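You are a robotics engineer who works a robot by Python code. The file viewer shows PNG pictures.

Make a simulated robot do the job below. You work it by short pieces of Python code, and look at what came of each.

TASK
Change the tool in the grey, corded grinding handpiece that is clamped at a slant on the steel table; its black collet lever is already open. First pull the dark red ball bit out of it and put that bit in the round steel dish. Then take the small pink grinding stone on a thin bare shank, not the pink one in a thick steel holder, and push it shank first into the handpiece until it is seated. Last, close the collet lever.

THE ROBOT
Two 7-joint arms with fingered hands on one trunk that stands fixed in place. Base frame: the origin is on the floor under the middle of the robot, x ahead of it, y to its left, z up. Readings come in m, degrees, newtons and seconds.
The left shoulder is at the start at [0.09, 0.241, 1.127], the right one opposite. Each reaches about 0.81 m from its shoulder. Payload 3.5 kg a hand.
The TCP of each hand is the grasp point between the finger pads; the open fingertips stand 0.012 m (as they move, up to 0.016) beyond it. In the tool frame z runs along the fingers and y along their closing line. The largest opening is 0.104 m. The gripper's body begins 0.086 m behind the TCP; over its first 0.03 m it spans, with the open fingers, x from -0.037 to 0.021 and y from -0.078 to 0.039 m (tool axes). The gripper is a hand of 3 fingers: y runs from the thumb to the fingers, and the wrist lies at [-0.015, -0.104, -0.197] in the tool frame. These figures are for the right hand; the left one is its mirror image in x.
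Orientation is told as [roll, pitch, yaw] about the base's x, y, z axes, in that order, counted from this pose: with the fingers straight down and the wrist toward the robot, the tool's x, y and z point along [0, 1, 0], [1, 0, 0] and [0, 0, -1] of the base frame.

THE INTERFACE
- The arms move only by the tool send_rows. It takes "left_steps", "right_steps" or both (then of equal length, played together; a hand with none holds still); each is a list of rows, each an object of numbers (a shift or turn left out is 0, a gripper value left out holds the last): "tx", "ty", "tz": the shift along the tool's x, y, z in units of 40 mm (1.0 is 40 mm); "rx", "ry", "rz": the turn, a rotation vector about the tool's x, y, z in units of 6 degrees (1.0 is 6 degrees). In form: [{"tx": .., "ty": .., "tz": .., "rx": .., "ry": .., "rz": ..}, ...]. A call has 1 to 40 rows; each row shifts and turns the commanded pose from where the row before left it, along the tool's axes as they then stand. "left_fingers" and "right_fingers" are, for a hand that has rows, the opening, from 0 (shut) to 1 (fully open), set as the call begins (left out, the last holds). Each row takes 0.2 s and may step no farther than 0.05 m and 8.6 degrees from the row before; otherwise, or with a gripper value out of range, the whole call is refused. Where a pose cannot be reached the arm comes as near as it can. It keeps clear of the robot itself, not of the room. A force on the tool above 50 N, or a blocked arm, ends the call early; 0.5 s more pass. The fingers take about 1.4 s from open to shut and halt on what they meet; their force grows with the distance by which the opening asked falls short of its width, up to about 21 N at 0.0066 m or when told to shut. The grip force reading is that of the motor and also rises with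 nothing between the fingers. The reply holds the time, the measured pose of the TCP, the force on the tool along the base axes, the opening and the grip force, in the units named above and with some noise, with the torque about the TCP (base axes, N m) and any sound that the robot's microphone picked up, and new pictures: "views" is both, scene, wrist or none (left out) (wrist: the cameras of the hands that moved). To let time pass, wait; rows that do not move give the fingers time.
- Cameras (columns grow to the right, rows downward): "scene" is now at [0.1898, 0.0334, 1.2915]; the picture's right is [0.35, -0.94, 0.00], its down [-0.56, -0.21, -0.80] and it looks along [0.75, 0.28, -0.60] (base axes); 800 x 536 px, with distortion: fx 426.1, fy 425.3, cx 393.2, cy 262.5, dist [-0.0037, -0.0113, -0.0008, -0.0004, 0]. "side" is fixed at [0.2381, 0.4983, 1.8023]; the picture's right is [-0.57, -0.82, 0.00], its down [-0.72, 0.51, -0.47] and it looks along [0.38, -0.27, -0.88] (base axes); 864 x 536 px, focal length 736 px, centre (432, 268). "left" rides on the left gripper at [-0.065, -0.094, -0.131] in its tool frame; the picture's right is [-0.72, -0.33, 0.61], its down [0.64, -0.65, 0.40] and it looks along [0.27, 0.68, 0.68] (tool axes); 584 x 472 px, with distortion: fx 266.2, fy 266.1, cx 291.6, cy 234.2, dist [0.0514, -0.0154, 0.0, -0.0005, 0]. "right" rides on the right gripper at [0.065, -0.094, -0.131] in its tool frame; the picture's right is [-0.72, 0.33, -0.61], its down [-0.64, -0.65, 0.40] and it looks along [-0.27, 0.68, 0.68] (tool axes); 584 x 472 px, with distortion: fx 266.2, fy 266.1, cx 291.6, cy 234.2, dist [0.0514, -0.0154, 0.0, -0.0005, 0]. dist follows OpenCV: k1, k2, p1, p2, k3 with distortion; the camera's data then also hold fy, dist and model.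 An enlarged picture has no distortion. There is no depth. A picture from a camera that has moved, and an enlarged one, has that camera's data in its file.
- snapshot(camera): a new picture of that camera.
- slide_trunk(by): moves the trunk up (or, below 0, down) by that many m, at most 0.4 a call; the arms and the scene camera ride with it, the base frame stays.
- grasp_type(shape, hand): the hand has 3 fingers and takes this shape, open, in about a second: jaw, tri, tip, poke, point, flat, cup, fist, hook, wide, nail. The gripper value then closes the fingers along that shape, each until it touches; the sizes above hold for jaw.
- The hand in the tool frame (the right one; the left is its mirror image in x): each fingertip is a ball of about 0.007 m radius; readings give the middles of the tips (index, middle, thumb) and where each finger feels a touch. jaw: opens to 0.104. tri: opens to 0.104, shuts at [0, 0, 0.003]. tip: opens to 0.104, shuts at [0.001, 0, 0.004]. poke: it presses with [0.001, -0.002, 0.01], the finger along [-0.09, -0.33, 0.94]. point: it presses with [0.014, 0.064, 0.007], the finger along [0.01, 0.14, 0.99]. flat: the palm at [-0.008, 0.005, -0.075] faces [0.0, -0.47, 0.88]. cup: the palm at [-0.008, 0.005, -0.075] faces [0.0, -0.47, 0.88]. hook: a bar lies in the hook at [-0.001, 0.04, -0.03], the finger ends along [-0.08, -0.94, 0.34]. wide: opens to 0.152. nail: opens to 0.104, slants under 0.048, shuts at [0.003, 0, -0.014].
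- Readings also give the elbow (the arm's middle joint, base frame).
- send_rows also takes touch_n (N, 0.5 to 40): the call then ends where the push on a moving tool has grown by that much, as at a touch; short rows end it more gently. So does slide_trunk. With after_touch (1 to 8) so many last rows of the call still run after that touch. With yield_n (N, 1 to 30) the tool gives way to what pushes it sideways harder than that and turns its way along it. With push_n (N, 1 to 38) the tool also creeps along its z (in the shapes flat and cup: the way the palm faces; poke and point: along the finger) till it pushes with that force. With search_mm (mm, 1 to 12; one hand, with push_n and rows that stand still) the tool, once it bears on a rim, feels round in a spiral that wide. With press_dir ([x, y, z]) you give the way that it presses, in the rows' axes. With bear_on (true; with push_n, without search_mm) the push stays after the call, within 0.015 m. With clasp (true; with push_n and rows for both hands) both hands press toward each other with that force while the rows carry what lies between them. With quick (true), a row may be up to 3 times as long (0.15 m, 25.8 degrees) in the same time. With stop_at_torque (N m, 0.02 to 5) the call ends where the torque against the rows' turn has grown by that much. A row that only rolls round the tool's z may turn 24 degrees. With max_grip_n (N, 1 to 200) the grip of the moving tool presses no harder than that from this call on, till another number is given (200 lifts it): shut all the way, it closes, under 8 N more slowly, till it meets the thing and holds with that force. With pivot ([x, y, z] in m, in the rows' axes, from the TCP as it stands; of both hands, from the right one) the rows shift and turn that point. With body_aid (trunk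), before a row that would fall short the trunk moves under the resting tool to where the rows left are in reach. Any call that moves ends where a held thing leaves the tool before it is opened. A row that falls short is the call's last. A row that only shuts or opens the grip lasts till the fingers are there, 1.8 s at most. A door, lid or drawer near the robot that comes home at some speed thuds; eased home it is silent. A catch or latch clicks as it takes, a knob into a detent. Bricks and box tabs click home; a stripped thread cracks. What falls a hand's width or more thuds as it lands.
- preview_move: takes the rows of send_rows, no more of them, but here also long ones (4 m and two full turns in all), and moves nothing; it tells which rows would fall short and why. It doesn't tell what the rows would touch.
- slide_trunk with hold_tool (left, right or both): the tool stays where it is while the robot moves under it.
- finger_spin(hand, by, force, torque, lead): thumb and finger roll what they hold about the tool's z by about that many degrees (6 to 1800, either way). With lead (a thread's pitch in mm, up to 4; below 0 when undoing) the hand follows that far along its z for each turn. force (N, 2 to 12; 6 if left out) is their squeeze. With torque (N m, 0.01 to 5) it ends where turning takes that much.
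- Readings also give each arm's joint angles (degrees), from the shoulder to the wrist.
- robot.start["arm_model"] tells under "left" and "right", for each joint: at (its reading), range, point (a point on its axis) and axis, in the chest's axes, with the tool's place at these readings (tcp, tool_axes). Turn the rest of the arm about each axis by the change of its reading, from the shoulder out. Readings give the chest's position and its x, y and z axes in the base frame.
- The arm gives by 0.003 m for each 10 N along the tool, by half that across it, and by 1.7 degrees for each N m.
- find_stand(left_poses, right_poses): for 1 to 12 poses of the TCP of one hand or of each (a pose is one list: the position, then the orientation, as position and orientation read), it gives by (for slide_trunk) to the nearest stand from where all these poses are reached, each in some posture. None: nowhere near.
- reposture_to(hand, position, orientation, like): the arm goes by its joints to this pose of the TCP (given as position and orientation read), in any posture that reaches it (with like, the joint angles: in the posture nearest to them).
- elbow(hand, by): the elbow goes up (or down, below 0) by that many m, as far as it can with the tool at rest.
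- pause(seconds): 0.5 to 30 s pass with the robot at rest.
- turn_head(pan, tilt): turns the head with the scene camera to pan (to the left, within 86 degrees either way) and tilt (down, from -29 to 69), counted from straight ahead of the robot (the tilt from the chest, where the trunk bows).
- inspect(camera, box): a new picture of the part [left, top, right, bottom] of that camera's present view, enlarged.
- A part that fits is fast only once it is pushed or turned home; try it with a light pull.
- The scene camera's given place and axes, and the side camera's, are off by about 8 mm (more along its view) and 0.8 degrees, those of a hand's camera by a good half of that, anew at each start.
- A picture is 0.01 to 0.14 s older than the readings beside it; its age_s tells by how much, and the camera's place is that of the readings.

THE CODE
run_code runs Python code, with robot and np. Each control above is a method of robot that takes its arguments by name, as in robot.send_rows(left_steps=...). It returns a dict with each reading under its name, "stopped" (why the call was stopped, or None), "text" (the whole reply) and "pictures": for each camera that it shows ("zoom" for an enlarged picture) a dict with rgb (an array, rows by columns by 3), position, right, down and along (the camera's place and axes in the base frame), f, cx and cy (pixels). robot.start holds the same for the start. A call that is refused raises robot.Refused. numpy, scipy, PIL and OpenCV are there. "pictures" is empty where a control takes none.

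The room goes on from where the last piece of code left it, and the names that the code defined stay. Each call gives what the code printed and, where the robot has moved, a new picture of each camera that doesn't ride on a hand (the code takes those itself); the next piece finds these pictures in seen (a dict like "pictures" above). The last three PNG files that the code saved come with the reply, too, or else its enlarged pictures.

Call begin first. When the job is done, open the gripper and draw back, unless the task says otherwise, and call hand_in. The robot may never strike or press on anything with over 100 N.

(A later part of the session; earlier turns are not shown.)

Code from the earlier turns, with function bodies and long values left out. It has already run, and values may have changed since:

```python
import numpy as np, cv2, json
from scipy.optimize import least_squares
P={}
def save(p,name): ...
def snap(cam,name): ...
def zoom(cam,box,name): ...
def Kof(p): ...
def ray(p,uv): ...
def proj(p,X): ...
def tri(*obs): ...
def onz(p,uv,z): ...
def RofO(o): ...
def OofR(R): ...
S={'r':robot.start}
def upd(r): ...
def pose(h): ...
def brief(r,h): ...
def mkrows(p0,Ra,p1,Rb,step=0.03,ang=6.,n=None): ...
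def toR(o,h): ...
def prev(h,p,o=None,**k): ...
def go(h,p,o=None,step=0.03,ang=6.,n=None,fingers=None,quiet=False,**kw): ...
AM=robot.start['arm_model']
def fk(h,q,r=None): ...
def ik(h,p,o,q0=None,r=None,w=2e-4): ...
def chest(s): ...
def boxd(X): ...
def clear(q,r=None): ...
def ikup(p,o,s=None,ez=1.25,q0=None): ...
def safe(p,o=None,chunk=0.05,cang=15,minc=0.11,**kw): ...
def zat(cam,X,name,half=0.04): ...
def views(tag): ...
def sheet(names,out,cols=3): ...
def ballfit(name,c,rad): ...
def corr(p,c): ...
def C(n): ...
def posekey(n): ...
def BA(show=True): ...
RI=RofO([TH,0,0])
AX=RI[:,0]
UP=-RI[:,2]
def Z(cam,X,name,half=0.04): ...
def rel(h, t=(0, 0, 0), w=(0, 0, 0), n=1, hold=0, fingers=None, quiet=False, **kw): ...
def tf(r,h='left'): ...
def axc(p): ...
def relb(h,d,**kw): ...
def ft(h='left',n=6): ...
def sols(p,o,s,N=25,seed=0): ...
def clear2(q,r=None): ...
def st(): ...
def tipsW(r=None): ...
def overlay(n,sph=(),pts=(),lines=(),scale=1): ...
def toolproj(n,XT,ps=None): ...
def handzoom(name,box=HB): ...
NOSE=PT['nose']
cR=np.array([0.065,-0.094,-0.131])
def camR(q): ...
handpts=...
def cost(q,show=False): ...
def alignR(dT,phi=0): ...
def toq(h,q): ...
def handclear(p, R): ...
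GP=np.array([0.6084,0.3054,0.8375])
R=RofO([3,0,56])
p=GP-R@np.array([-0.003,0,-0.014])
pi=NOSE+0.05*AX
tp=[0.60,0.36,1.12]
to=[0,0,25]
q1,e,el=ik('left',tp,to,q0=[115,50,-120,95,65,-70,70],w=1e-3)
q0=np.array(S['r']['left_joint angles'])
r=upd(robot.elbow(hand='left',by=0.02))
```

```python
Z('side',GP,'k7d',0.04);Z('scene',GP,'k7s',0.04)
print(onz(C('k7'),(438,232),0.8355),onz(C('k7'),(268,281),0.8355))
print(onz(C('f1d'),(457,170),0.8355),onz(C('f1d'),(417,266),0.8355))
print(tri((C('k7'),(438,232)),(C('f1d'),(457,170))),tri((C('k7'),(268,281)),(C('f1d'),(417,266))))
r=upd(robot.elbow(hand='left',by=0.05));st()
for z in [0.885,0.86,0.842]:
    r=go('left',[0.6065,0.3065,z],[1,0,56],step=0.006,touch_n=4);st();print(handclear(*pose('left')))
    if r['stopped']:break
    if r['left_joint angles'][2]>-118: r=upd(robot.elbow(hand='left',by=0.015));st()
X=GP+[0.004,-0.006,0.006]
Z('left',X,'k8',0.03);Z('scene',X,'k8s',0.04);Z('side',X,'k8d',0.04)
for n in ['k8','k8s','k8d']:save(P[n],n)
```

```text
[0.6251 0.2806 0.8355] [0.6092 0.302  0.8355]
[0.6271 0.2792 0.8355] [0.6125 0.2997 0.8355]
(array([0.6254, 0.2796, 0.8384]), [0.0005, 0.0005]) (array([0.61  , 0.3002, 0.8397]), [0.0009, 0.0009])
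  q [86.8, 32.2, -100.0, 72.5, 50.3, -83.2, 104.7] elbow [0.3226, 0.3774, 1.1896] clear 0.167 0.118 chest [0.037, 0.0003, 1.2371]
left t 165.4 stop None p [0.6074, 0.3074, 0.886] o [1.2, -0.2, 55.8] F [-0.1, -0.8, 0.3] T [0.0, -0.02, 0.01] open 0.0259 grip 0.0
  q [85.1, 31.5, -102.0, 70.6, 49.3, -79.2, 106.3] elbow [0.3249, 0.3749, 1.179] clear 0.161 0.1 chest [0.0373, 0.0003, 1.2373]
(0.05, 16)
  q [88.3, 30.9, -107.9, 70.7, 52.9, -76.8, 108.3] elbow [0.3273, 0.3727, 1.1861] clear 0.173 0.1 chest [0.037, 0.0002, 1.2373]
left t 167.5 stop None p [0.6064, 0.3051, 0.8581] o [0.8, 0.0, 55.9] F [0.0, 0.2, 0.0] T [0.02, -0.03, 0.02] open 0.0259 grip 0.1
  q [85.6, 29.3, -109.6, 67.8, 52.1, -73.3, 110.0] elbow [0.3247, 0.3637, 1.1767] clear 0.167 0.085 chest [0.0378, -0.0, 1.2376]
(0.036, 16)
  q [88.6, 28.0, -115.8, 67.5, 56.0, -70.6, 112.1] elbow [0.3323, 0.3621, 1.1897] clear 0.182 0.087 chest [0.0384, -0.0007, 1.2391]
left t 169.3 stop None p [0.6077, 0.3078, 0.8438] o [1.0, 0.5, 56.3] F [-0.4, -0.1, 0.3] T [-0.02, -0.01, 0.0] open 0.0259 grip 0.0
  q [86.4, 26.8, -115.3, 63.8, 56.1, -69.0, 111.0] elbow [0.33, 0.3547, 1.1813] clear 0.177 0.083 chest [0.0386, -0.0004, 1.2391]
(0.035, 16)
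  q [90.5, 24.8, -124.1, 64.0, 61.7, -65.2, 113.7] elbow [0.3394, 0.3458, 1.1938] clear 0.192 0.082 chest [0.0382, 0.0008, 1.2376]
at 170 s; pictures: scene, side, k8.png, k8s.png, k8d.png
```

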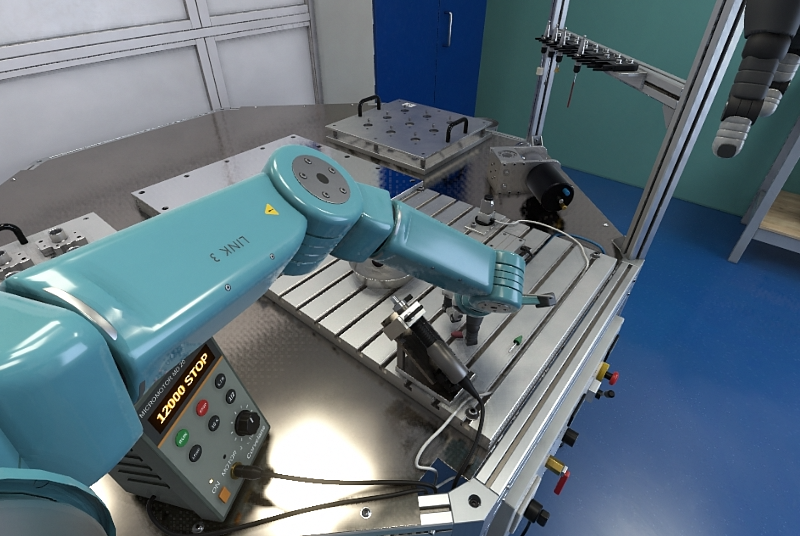

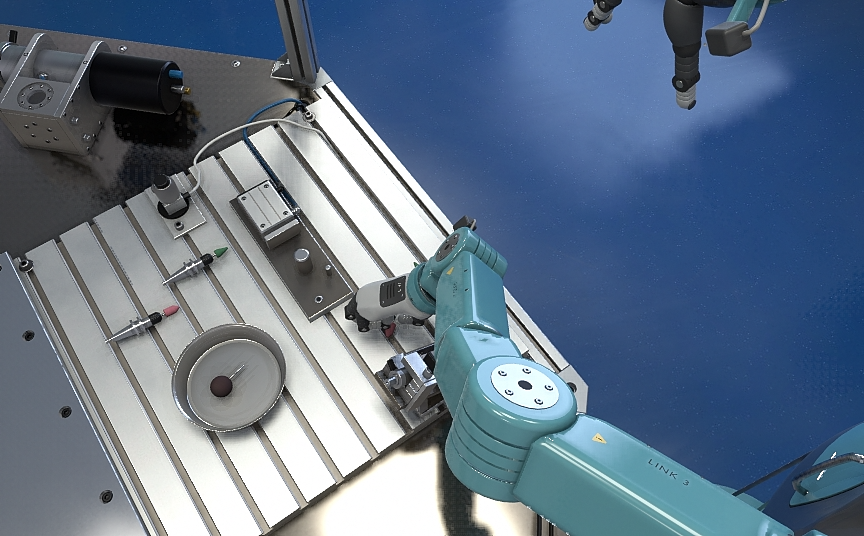

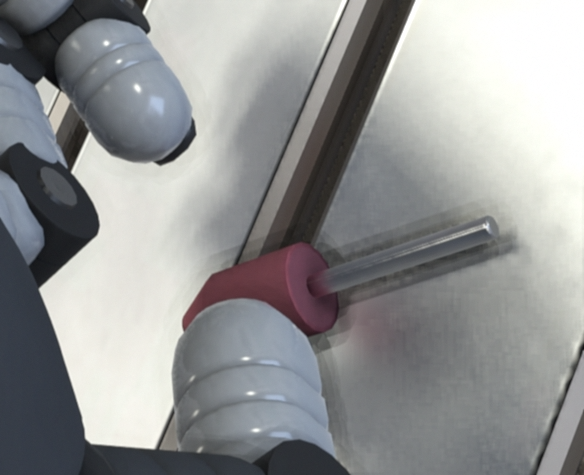

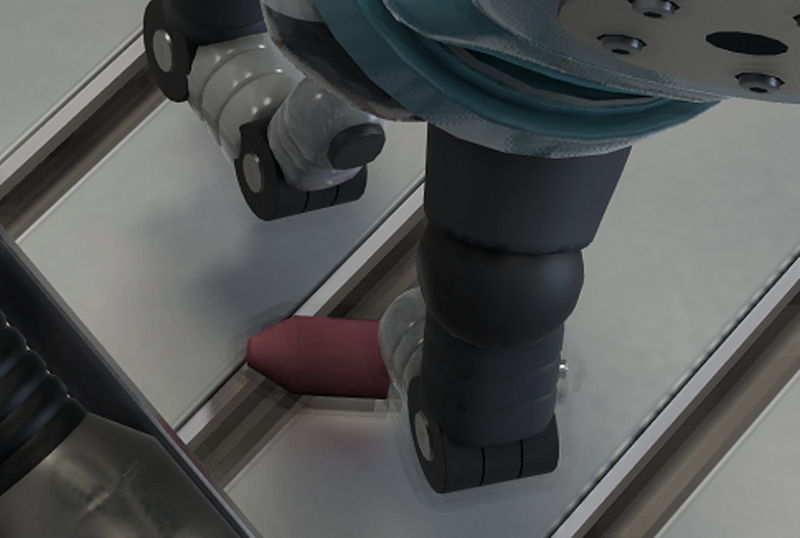

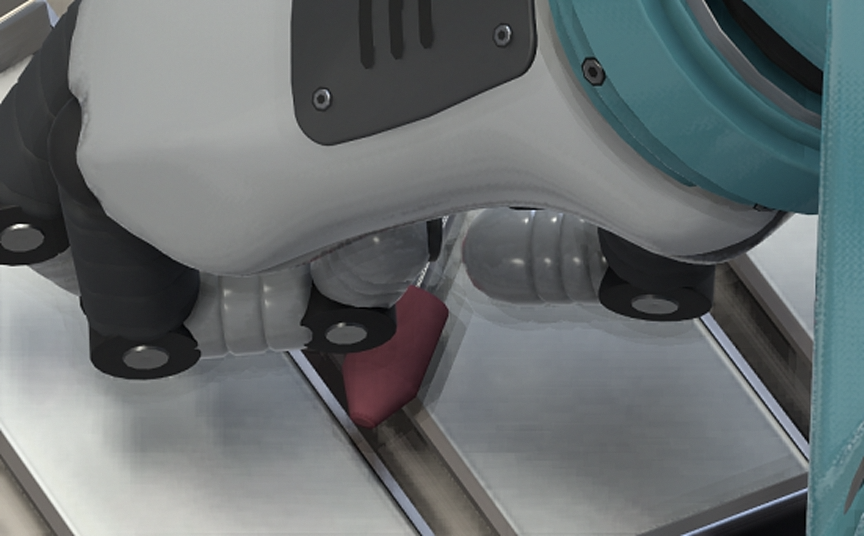

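```python
ZS=0.8372
def stoneT(n,e,b,z=ZS):
    p,R=pose('left');E=onz(C(n),e,z);B=onz(C(n),b,z);d=(B-E)/np.linalg.norm(B-E)
    print('world',E,B,'len',np.linalg.norm(B-E).round(4),'yaw',np.degrees(np.arctan2(-d[0],d[1])).round(1))
    print('tool',R.T@(E-p),R.T@(B-p),'grip pt',R.T@(B+0.0075*d-p));return B+0.0075*d,d
r=upd(robot.pause(seconds=0.5));brief(r,'left')
G2,d2=stoneT('k8',(490,228),(315,286))
print(tipsW())
im=overlay('k8',[(t,0.007) for t in tipsW()[[0,2]]],[G2])
im=overlay('k8d',[(t,0.007) for t in tipsW()[[0,2]]],[G2])
im=overlay('k8s',[(t,0.007) for t in tipsW()[[0,2]]],[G2])
```

```text
left t 170.6 stop None p [0.6082, 0.3077, 0.8439] o [1.0, 0.3, 56.1] F [-0.3, 0.1, 0.1] T [0.02, 0.0, 0.0] open 0.0259 grip 0.1
world [0.6252 0.2792 0.8372] [0.61   0.3002 0.8372] len 0.026 yaw 35.8
tool [-0.0301 -0.0141  0.0062] [-0.0058 -0.0051  0.0066] grip pt [ 0.0012 -0.0025  0.0067]
[[0.6213 0.3222 0.8581]
 [0.5993 0.3091 0.8911]
 [0.5985 0.2887 0.8594]]
at 171 s; pictures: scene, side, k8_o.png, k8d_o.png, k8s_o.png
```

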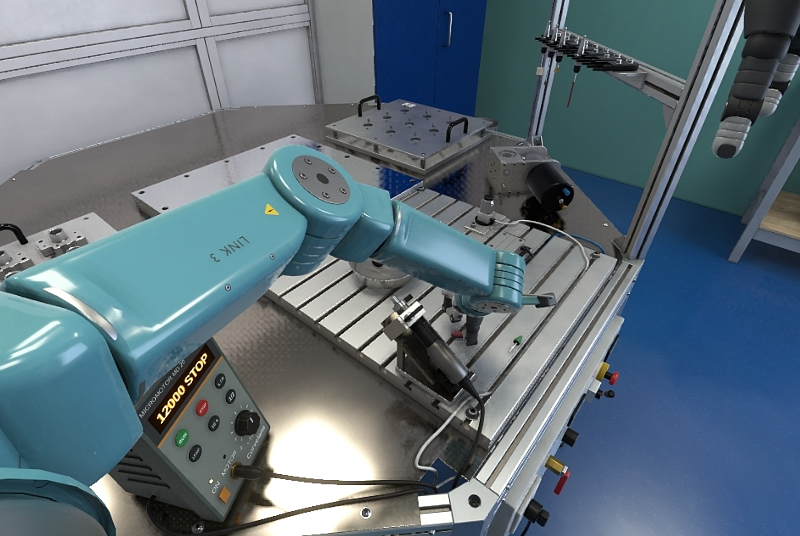

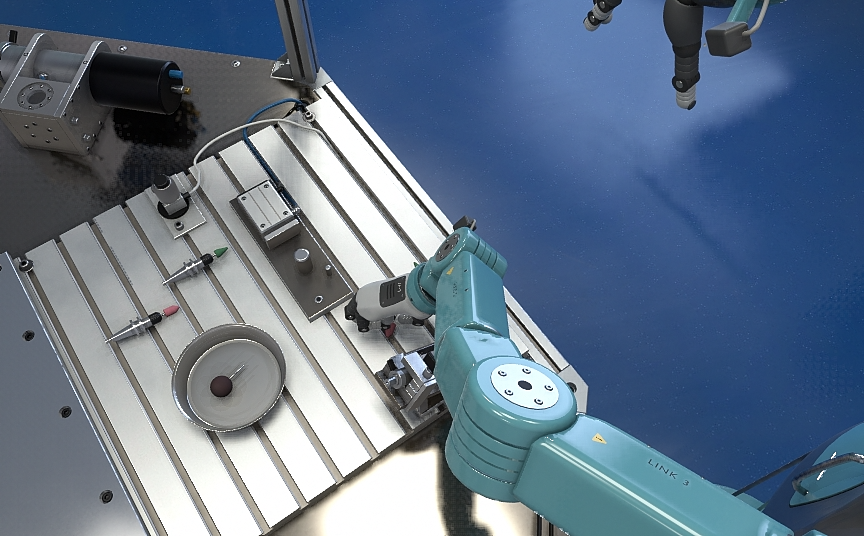

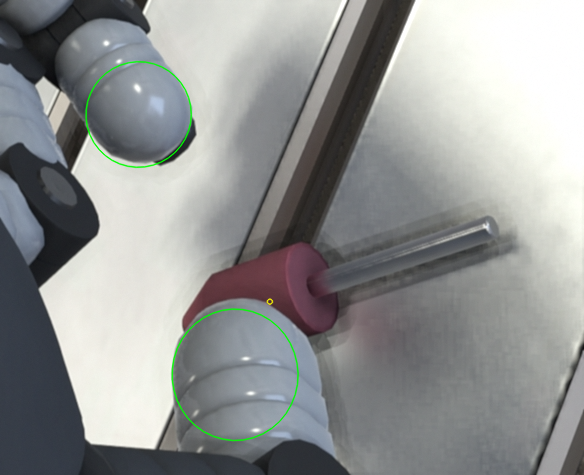

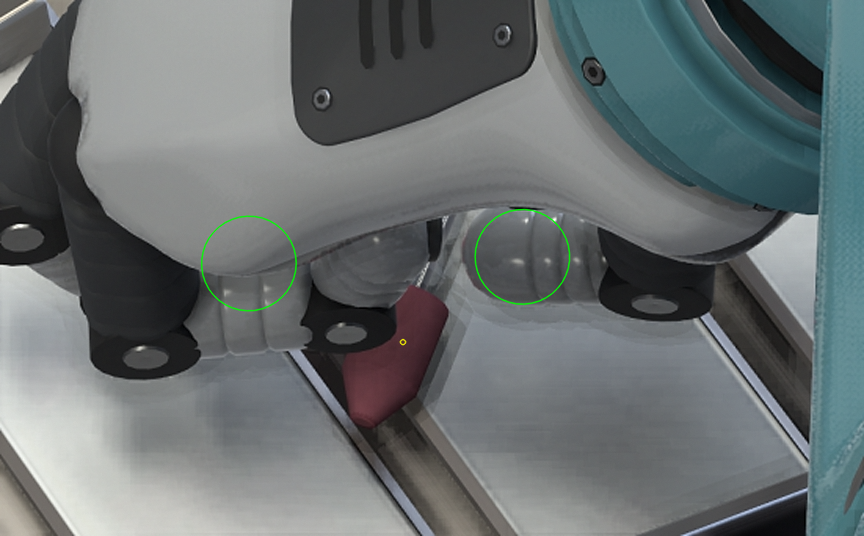

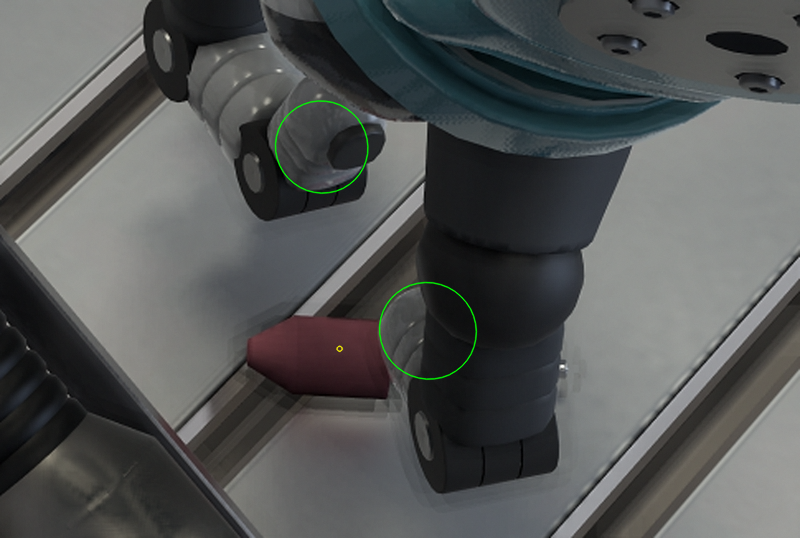

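```python
Rg=RofO([0.5,0,53]);pg=G2-Rg@np.array([-0.0033,0,-0.014]);print(pg,handclear(pg,Rg))
r=go('left',[pg[0],pg[1],0.838],Rg,step=0.003,ang=1,touch_n=4);st()
r=go('left',[pg[0],pg[1],0.829],Rg,step=0.003,touch_n=3);st()
for i in range(8):
    p=pose('left')[0]
    r=relb('left',(600*(pg[0]-p[0]),600*(pg[1]-p[1]),-1.5),hold=4,quiet=True)
    print(r['left_position'],r['left_mean force'],r.get('left_touch'))
    if r['left_mean force'][2]>1.0:break
st();print(tipsW(),r['left_orientation'])
X=GP+[0.004,-0.006,0.002]
Z('left',X,'k9',0.03);Z('scene',X,'k9s',0.04);Z('side',X,'k9d',0.04)
for n in ['k9','k9s','k9d']:save(P[n],n)
```

```text
[0.6029 0.3084 0.8232] (0.024, 17)
left t 171.9 stop None p [0.6022, 0.3088, 0.8364] o [0.5, 0.1, 52.9] F [-0.7, 0.0, 0.4] T [0.02, -0.01, 0.0] open 0.0259 grip 0.0
  q [89.5, 27.4, -122.4, 67.9, 57.0, -64.6, 114.0] elbow [0.3289, 0.359, 1.186] clear 0.182 0.07 chest [0.0366, 0.0006, 1.2382]
left t 173.0 stop None p [0.6043, 0.3088, 0.8294] o [0.5, 0.1, 52.9] F [-0.5, -0.4, -0.8] T [-0.02, -0.03, 0.01] open 0.0259 grip 0.1
  q [88.4, 26.7, -122.2, 66.2, 56.8, -63.9, 113.7] elbow [0.3328, 0.3542, 1.1843] clear 0.18 0.071 chest [0.0366, 0.0006, 1.2382]
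[0.6025, 0.3075, 0.8284] [0.32, -0.23, 0.18] None
[0.6027, 0.3085, 0.8267] [0.14, -0.21, -0.01] None
[0.602, 0.3084, 0.826] [0.09, 0.08, 0.4] None
[0.6031, 0.307, 0.8241] [-0.02, -0.22, -0.24] None
[0.6027, 0.3089, 0.8242] [0.81, -0.35, 2.41] [[-0.0063, 0.0166, -0.0074], None, None]
  q [87.5, 26.4, -122.1, 65.5, 56.3, -63.4, 114.1] elbow [0.336, 0.3502, 1.1796] clear 0.177 0.07 chest [0.0364, 0.0004, 1.2383]
[[0.6164 0.3227 0.8385]
 [0.5934 0.3108 0.8713]
 [0.5919 0.2907 0.8389]] [0.5, 0.0, 52.9]
at 179 s; pictures: scene, side, k9.png, k9s.png, k9d.png
```

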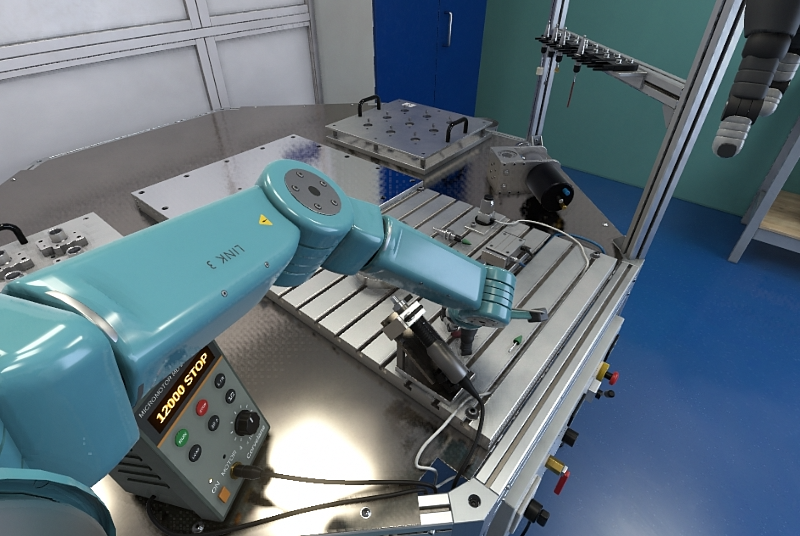

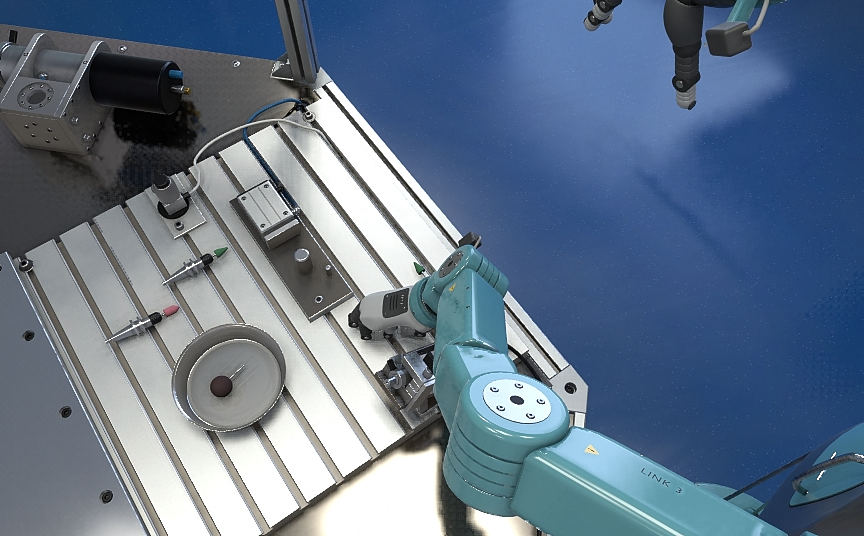

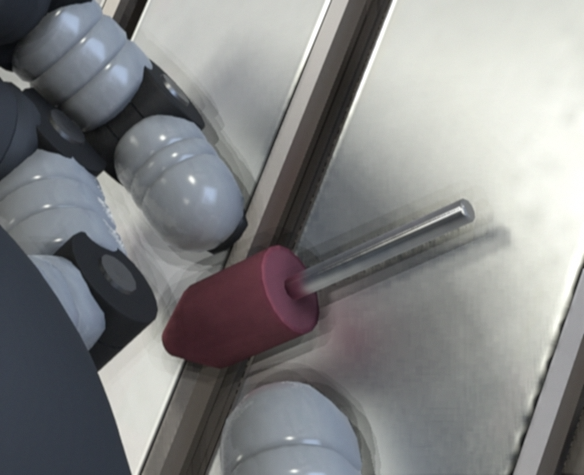

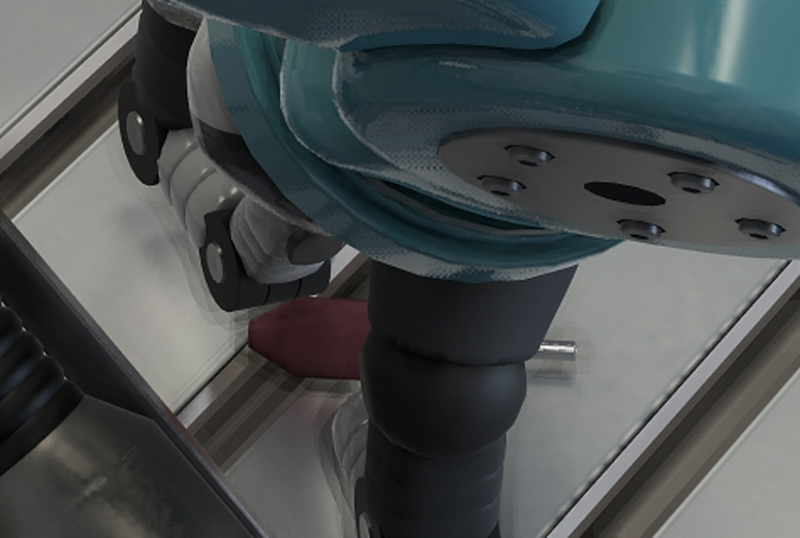

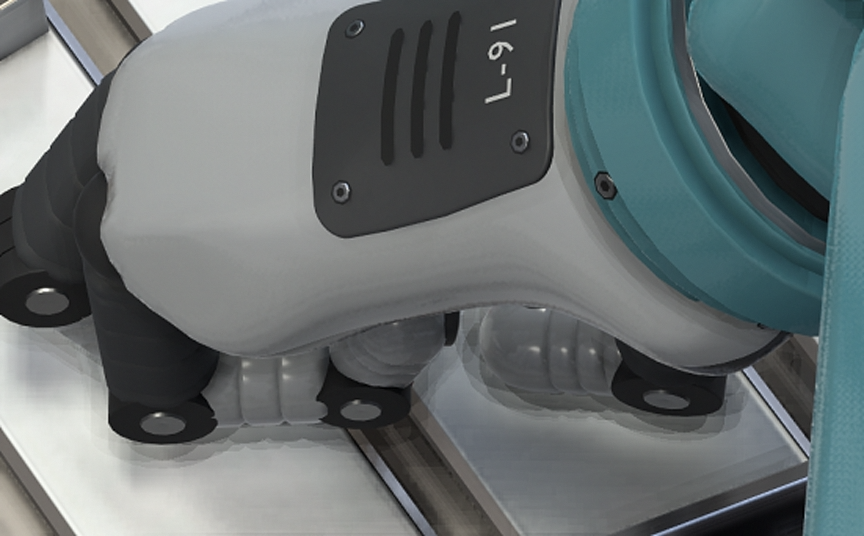

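```python
G3,d3=stoneT('k9',(467,211),(294,288),z=0.8374)
p,R=pose('left');g=R.T@(G3-p)
if abs(g[0]+0.0033)<0.0016 and abs(g[1])<0.0025:
    r=rel('left',hold=8,fingers=0,max_grip_n=5,push_n=3);print(r['left_mean force'],r.get('left_touch'),r['left_fingertips'])
    Z('left',X,'k10',0.03)
```

```text
world [0.6241 0.279  0.8374] [0.609  0.3001 0.8374] len 0.0259 yaw 35.8
tool [-0.035  -0.0109 -0.0135] [-0.0102 -0.0032 -0.0133] grip pt [-0.003  -0.001  -0.0132]
left t 181.4 stop None p [0.6024, 0.3093, 0.8239] o [0.4, 0.0, 52.9] F [-0.4, 1.3, 3.7] T [-0.04, -0.06, -0.01] open 0.0075 grip 5.2
[0.08, 1.03, 2.68] [[-0.0049, 0.0062, -0.0116], None, [-0.0036, -0.0066, -0.014]] [[-0.0043, 0.0103, -0.0142], [0.0094, -0.0039, -0.0561], [-0.0027, -0.013, -0.0144]]
at 181 s; pictures: scene, side, k10_f.png, k10.png
```

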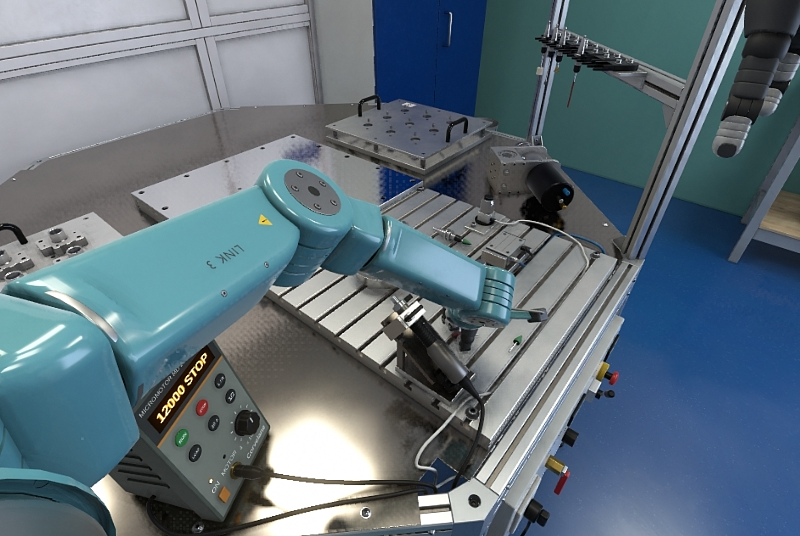

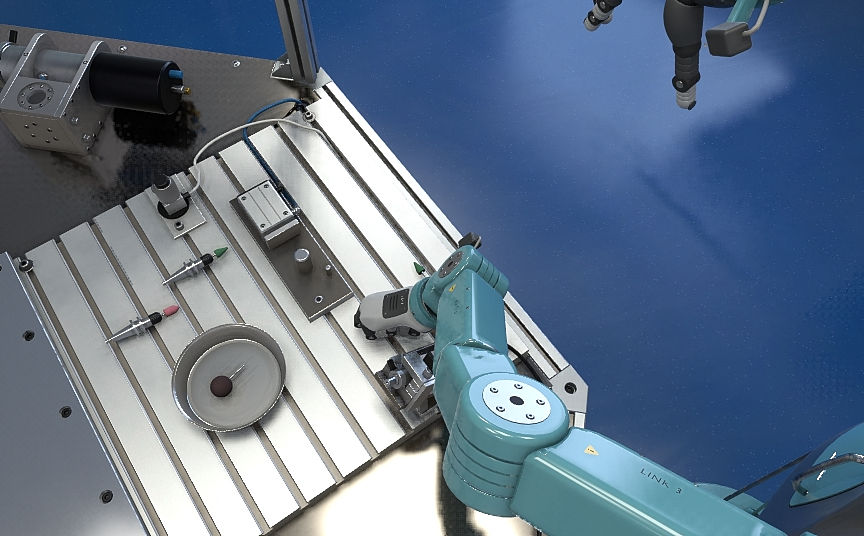

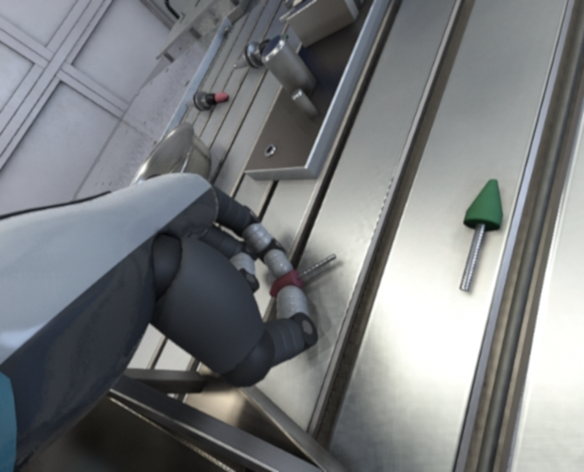

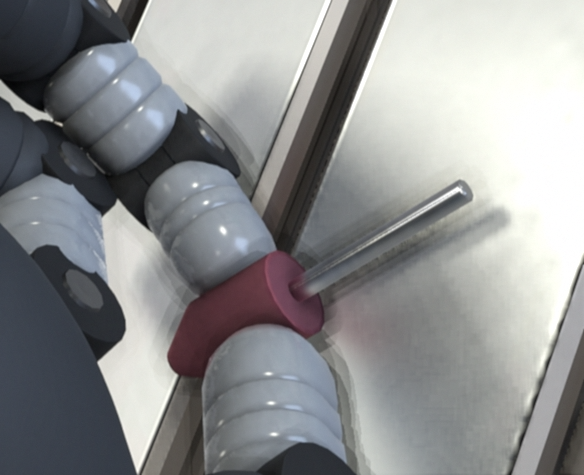

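```python
HB=[255,220,355,301]
stoneT('k10',(465,191),(298,292),z=0.8374)
r=relb('left',(0,0,10),n=4,hold=2);print(r.get('left_touch'),r['left_fingertips']);handzoom('t1',HB)
r=upd(robot.pause(seconds=5));print(r.get('left_touch'));handzoom('t2',HB)
r=rel('left',hold=6,max_grip_n=9);print(r.get('left_touch'),r['left_fingertips']);handzoom('t3',HB)
r=upd(robot.pause(seconds=10));print(r.get('left_touch'));handzoom('t4',HB)
for d in [(6,0,3),(-6,0,-3),(6,0,3),(-6,0,-3)]: r=relb('left',d,n=1,quiet=True)
print(r.get('left_touch'));handzoom('t5',HB)
sheet(['t1','t2','t3','t4','t5'],'sh')
```

```text
world [0.6266 0.2802 0.8374] [0.6088 0.2992 0.8374] len 0.026 yaw 43.2
tool [-0.0368 -0.0086 -0.0138] [-0.0111 -0.0042 -0.0136] grip pt [-0.0037 -0.003  -0.0135]
left t 182.7 stop None p [0.6033, 0.3085, 0.8319] o [0.5, 0.0, 52.9] F [-0.4, 0.3, 0.7] T [0.03, 0.01, 0.02] open 0.0069 grip 4.9
[[-0.0035, 0.0051, -0.0127], None, [-0.0039, -0.0084, -0.0144]] [[-0.0045, 0.0093, -0.0137], [0.0082, -0.0035, -0.0569], [-0.0027, -0.013, -0.0144]]
[[-0.0033, 0.005, -0.0127], None, [-0.0035, -0.0081, -0.0147]]
left t 189.2 stop None p [0.6032, 0.3084, 0.8316] o [0.5, 0.1, 52.9] F [0.3, -0.6, -0.9] T [-0.01, 0.01, -0.01] open 0.007 grip 9.2
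[[-0.0013, 0.004, -0.012], None, [-0.0047, -0.0077, -0.0132]] [[-0.0035, 0.0089, -0.0138], [0.0096, -0.002, -0.0584], [-0.0045, -0.0128, -0.0142]]
[[-0.0027, 0.0033, -0.0136], None, [-0.0032, -0.0067, -0.0125]]
[[-0.002, 0.0042, -0.0123], None, [-0.0036, -0.0079, -0.0125]]
at 202 s; pictures: scene, side, t4.png, t5.png, sh.png
```

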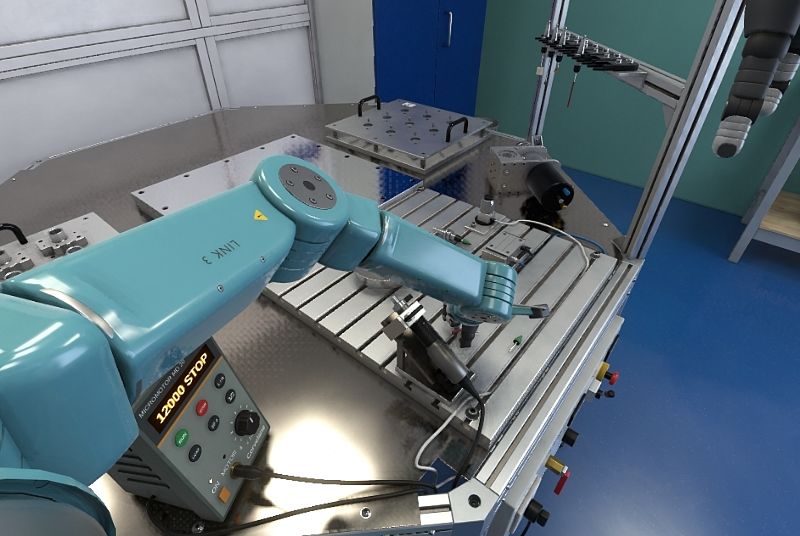

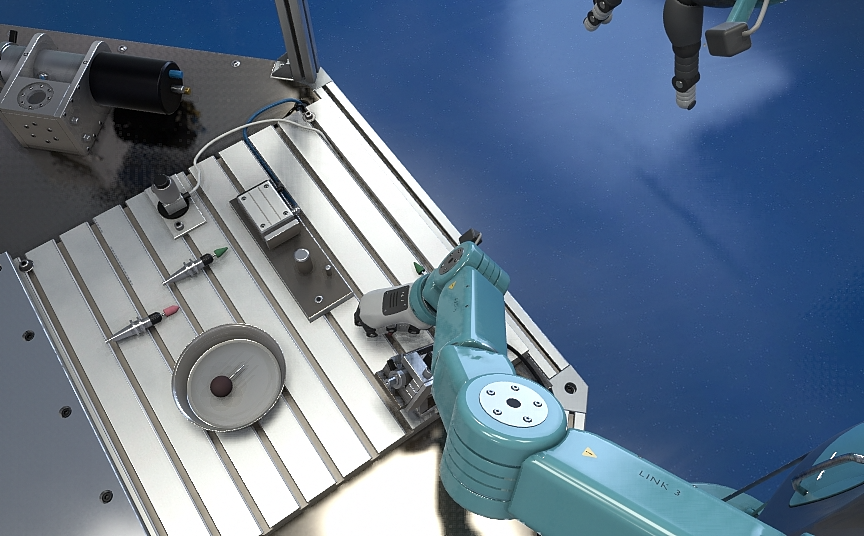

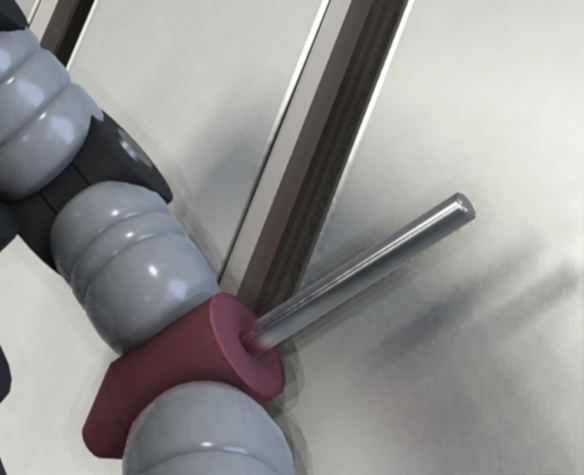

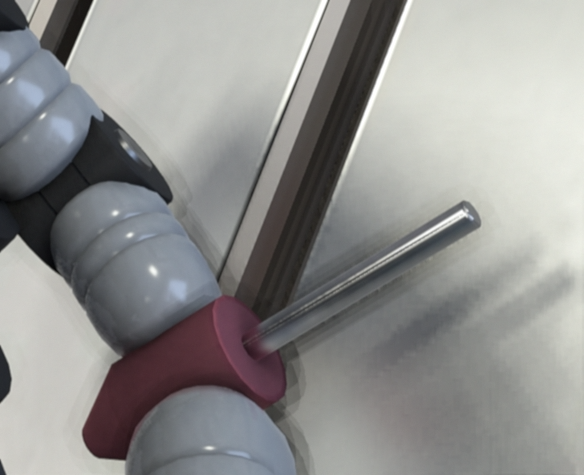

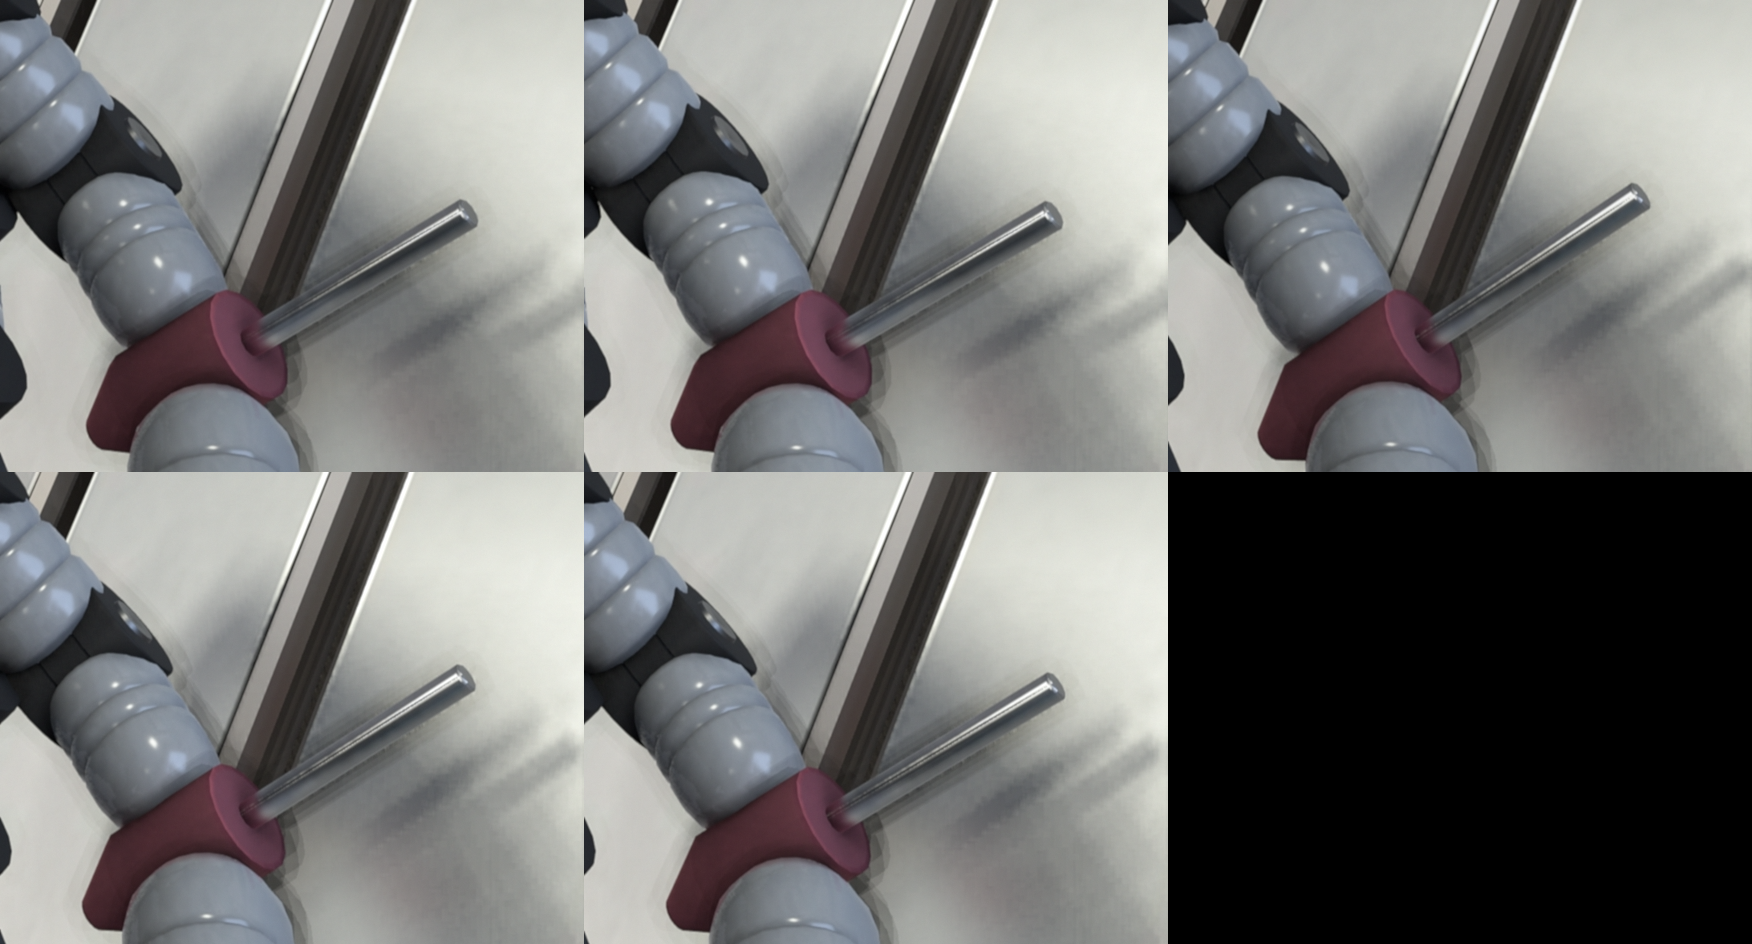

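```python
rr={k:S['r'][k] for k in ['chest position','chest axes']}
LH=np.array([NOSE+0.04*AX+RI@np.array(v) for v in [[0,0.04,-0.04],[0,0.04,-0.09],[0,0,-0.13],[0.015,-0.104,-0.197],[-0.08,-0.08,-0.131],[0,-0.05,-0.16]]]+[NOSE-t*AX+0.03*UP for t in np.linspace(0,0.2,6)]+[[0.53,0.235,1.03],[0.6,0.19,0.97],[0.6,0.19,1.1],[0.53,0.235,1.15]])
rg=np.array(AM['right']['range'])
for q0 in [[99,-14,-130,36,-150,96,-63],[110,-10,-100,50,-130,96,-90]]:
    x=least_squares(cost,np.clip(q0,rg[:,0]+8,rg[:,1]-8),bounds=(rg[:,0]+7,rg[:,1]-7),max_nfev=80);print(round(x.cost,3),end=' ');cost(x.x,True)
    qr=x.x;a,b,c=fk('right',qr);print(c.round(2).tolist())
    q0=np.array(S['r']['right_joint angles']);print(q0)
    for t in np.linspace(0,1,5):
        q=q0+(qr-q0)*t;a,b,c=fk('right',q);print('  ',a.round(3),(a+b@cR).round(3),c[5].round(3))
```

```text
0.29 [  95.  -16. -133.   39. -156.  102.  -61.] tcp [ 0.692 -0.119  1.13 ] [ 12. -67. -58.] cam [0.637 0.043 1.098] u [-0.65 -0.05] d 0.383 ang 24 axial -0.205 dm 0.152 zmin 1.073 elbow [ 0.34 -0.14  1.21]
[[0.06, -0.17, 1.24], [0.06, -0.24, 1.24], [0.14, -0.22, 1.24], [0.34, -0.14, 1.21], [0.42, -0.09, 1.19], [0.53, 0.04, 1.11], [0.57, -0.0, 1.12]]
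[ 129.1   -3.6  -86.6   61.7  -95.1   91.4 -114.8]
   [0.522 0.063 1.293] [0.428 0.128 1.425] [0.418 0.048 1.491]
   [ 0.602 -0.     1.214] [0.526 0.115 1.321] [0.479 0.056 1.393]
   [ 0.652 -0.065  1.159] [0.593 0.084 1.227] [0.517 0.054 1.292]
   [ 0.681 -0.11   1.134] [0.629 0.055 1.153] [0.533 0.047 1.195]
   [ 0.692 -0.119  1.13 ] [0.637 0.043 1.098] [0.533 0.037 1.107]
0.296 [  96.  -16. -127.   42. -157.  107.  -71.] tcp [ 0.669 -0.113  1.13 ] [ -6. -65. -47.] cam [0.623 0.051 1.096] u [-0.65 -0.05] d 0.37 ang 22 axial -0.199 dm 0.141 zmin 1.074 elbow [ 0.34 -0.13  1.22]
[[0.06, -0.17, 1.24], [0.06, -0.24, 1.24], [0.14, -0.22, 1.24], [0.34, -0.13, 1.22], [0.41, -0.08, 1.19], [0.52, 0.05, 1.12], [0.55, 0.01, 1.13]]
[ 129.1   -3.6  -86.6   61.7  -95.1   91.4 -114.8]
   [0.522 0.063 1.293] [0.428 0.128 1.425] [0.418 0.048 1.491]
   [0.594 0.001 1.218] [0.518 0.117 1.323] [0.474 0.058 1.397]
   [ 0.639 -0.06   1.165] [0.579 0.09  1.229] [0.508 0.061 1.3  ]
   [ 0.662 -0.102  1.138] [0.613 0.064 1.153] [0.523 0.059 1.205]
   [ 0.669 -0.113  1.13 ] [0.623 0.051 1.096] [0.52  0.054 1.117]
at 202 s; pictures: none, as the robot has not moved
```

```python
try:
    r=toq('right',[95,-15,-132,40,-155,102,-61]);print(r['right_joint angles']);brief(r,'left');st()
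except robot.Refused as ex: print('refused',ex)
handzoom('t6',HB)
Z('right',NOSE,'rn1',0.045)
```

```text
right t 203.4 stop None p [0.691, -0.1257, 1.1211] o [10.6, -66.0, -58.6] F [0.3, -0.2, 0.5] T [-0.01, 0.01, -0.02] open 0.1036 grip 0.2
[96.7, -15.7, -135.1, 41.0, -151.1, 101.9, -60.0]
left t 203.4 stop None p [0.6032, 0.3085, 0.8313] o [0.5, 0.0, 53.0] F [-0.1, 0.3, -0.1] T [-0.01, -0.04, 0.01] open 0.0062 grip 9.0
  q [88.6, 27.6, -121.0, 67.6, 56.0, -65.0, 113.7] elbow [0.3328, 0.3575, 1.1844] clear 0.176 0.071 chest [0.0381, -0.0004, 1.2349]
Traceback (most recent call last):
  File "code68", line 6, in <module>
    Z('right',NOSE,'rn1',0.045)
    ~^^^^^^^^^^^^^^^^^^^^^^^^^^
  File "code18", line 13, in Z
    zat(cam,X,name,half);CAM[name]=cam;CAM[name+'_f']=cam
    ~~~^^^^^^^^^^^^^^^^^
  File "code13", line 7, in zat
    return zoom(cam,b,name)
  File "code2", line 11, in zoom
    r=robot.inspect(camera=cam,box=[int(b) for b in box]); return save(r['pictures']['zoom'],name)
Refused: the box must be [left, top, right, bottom]
at 203 s; pictures: scene, side, t6.png, rn1_f.png
```

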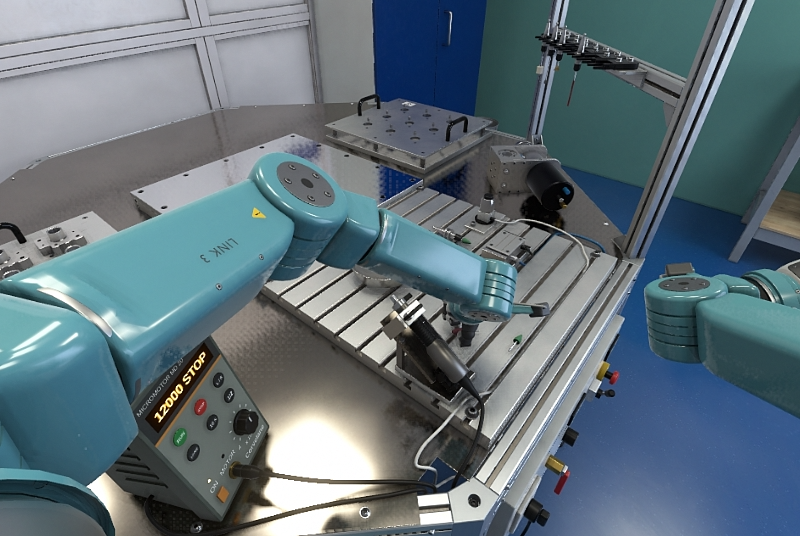

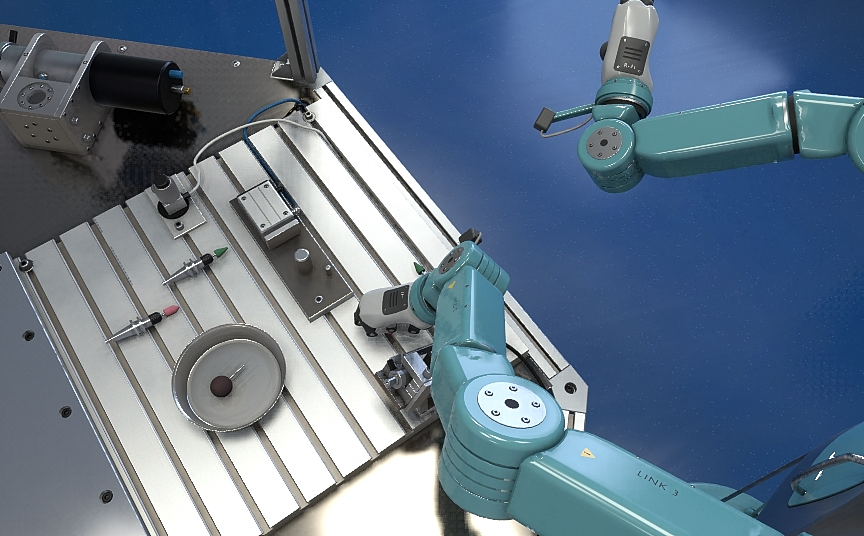

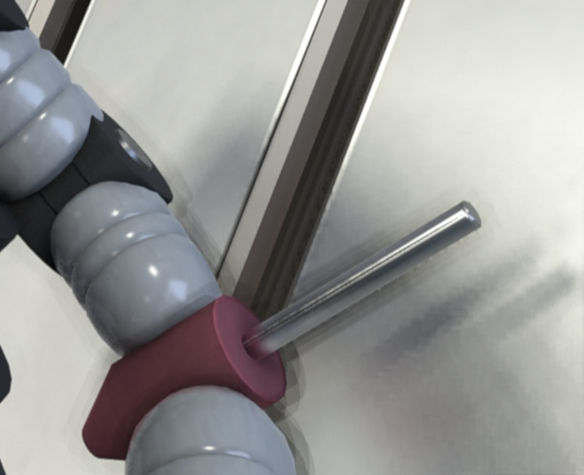

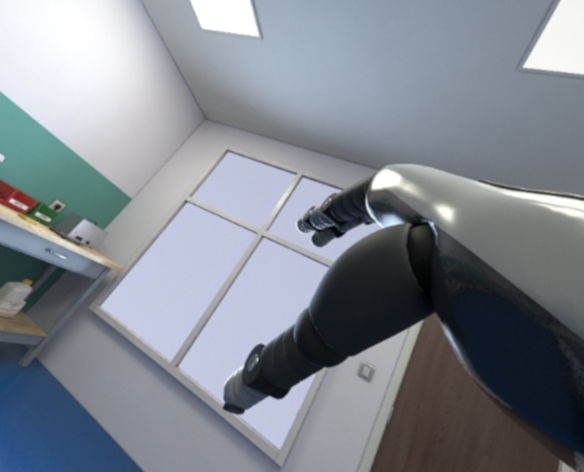

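```python
LH=np.array([NOSE+t*AX+RI@np.array(v) for t in [0.02,0.06] for v in [[0,0.04,-0.04],[0,0.04,-0.09],[0,0,-0.12],[0.015,-0.104,-0.183],[-0.07,-0.09,-0.117],[0,-0.05,-0.15]]]+[NOSE-t*AX+0.02*UP for t in np.linspace(0,0.2,6)])
def cost(q,show=False):
    a,b,cp,cr,c=camR(q);v=cr.T@(NOSE-cp);d=np.linalg.norm(v);u=np.degrees([np.arctan2(v[0],v[2]),np.arctan2(v[1],v[2])])
    w=RI.T@(cp-NOSE);ang=np.degrees(np.arctan2(w[1],-w[2]))
    H=handpts@b.T+a;dm=np.linalg.norm(H[:,None]-LH[None],axis=2).min();zmin=H[:,2].min()
    if show: print(q.round(0),'tcp',a.round(3),OofR(b).round(0),'cam',cp.round(3),'u',u.round(0),'d',round(d,3),'ang',round(ang),'axial',round(w[0],3),'dm',round(dm,3),'zmin',round(zmin,3),'elbow',c[3].round(2))
    return np.r_[(ang-40)/50,(d-0.25)*3,0.1*max(0,abs(u[0]+20)-16),0.1*max(0,abs(u[1]+12)-18),max(0,0.7-v[2]/d)*5,40*max(0,0.14-dm),40*max(0,0.95-zmin),10*max(0,-w[0]-0.6*np.hypot(w[1],w[2]))]
rng=np.random.default_rng(2);cands=[]
for i in range(12):
    q0=np.clip(np.array([85,-1,-76,48,-48,81,-58])+(rng.normal(0,45,7) if i else 0),rg[:,0]+8,rg[:,1]-8)
    x=least_squares(cost,q0,bounds=(rg[:,0]+7,rg[:,1]-7),max_nfev=60)
    if x.cost<0.6: cands.append(x.x);print(len(cands)-1,round(x.cost,3),end=' ');cost(x.x,True)
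```

```text
0 0.149 [ 83.   0. -81.  47. -51.  79. -56.] tcp [0.478 0.146 1.042] [ -85.   66. -158.] cam [0.609 0.051 1.106] u [-34.   5.] d 0.37 ang 20 axial -0.193 dm 0.14 zmin 0.987 elbow [ 0.35 -0.21  1.17]
1 0.142 [ 86. -12. -99.  15.  12.  78. -62.] tcp [0.578 0.173 1.163] [-129.   33.  142.] cam [0.66  0.032 1.104] u [ -6. -30.] d 0.404 ang 27 axial -0.211 dm 0.139 zmin 1.099 elbow [ 0.34 -0.15  1.18]
2 0.224 [  92.   10. -100.   67.  -34.   55.  -69.] tcp [0.471 0.141 1.051] [ -99.   82. -172.] cam [0.584 0.036 1.131] u [-29.  -1.] d 0.388 ang 14 axial -0.192 dm 0.138 zmin 0.99 elbow [ 0.36 -0.26  1.21]
3 0.14 [ 87. -16. -82.  12. -11.  64. -33.] tcp [0.625 0.196 1.158] [-105.   23.  142.] cam [0.656 0.034 1.104] u [ -4. -30.] d 0.401 ang 27 axial -0.209 dm 0.139 zmin 1.104 elbow [ 0.34 -0.13  1.2 ]
4 0.137 [ 80.  -9. -65.  26. -30.  92. -45.] tcp [0.497 0.16  1.156] [-119.   32.  169.] cam [0.621 0.05  1.103] u [-35. -30.] d 0.373 ang 22 axial -0.196 dm 0.139 zmin 1.1 elbow [ 0.34 -0.17  1.17]
5 0.247 [ 69.  10. -65.  69. -68.  71. -69.] tcp [0.454 0.132 1.044] [-179.   84.  115.] cam [0.571 0.029 1.123] u [-29.  -9.] d 0.388 ang 12 axial -0.203 dm 0.139 zmin 0.978 elbow [ 0.33 -0.27  1.11]
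6 0.145 [ 83. -16. -42.  17. -53.  73. -13.] tcp [0.596 0.196 1.17 ] [-98.  11. 152.] cam [0.635 0.039 1.107] u [-22. -30.] d 0.389 ang 23 axial -0.204 dm 0.139 zmin 1.107 elbow [ 0.34 -0.14  1.19]
7 0.223 [  78.   -1.  -70.   44.  -84.   64. -119.] tcp [0.553 0.122 0.999] [54. 43.  9.] cam [0.582 0.058 1.158] u [-36.   6.] d 0.382 ang 13 axial -0.16 dm 0.14 zmin 0.956 elbow [ 0.35 -0.21  1.16]
8 0.228 [  99.    9. -112.   64.   18.   64.  -66.] tcp [0.477 0.149 1.162] [-120.   38.  160.] cam [0.59  0.022 1.124] u [-30. -28.] d 0.398 ang 15 axial -0.208 dm 0.139 zmin 1.101 elbow [ 0.36 -0.26  1.24]
9 0.156 [ 88.  -1. -93.  41. -33.  72. -55.] tcp [0.519 0.152 1.06 ] [ -93.   62. -176.] cam [0.635 0.032 1.109] u [-22.   4.] d 0.396 ang 23 axial -0.208 dm 0.139 zmin 1.006 elbow [ 0.35 -0.21  1.19]
10 0.158 [ 76.  -3. -61.  41. -36.  86. -40.] tcp [0.486 0.156 1.158] [-119.   33.  168.] cam [0.611 0.045 1.109] u [-36. -30.] d 0.377 ang 19 axial -0.197 dm 0.139 zmin 1.1 elbow [ 0.34 -0.2   1.15]
11 0.184 [  99.    1. -113.   55.  -10.   43.  -64.] tcp [0.549 0.185 1.087] [-110.   73.  157.] cam [0.627 0.041 1.146] u [-6.  2.] d 0.402 ang 20 axial -0.181 dm 0.139 zmin 1.024 elbow [ 0.36 -0.22  1.24]
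at 203 s; pictures: none, as the robot has not moved
```

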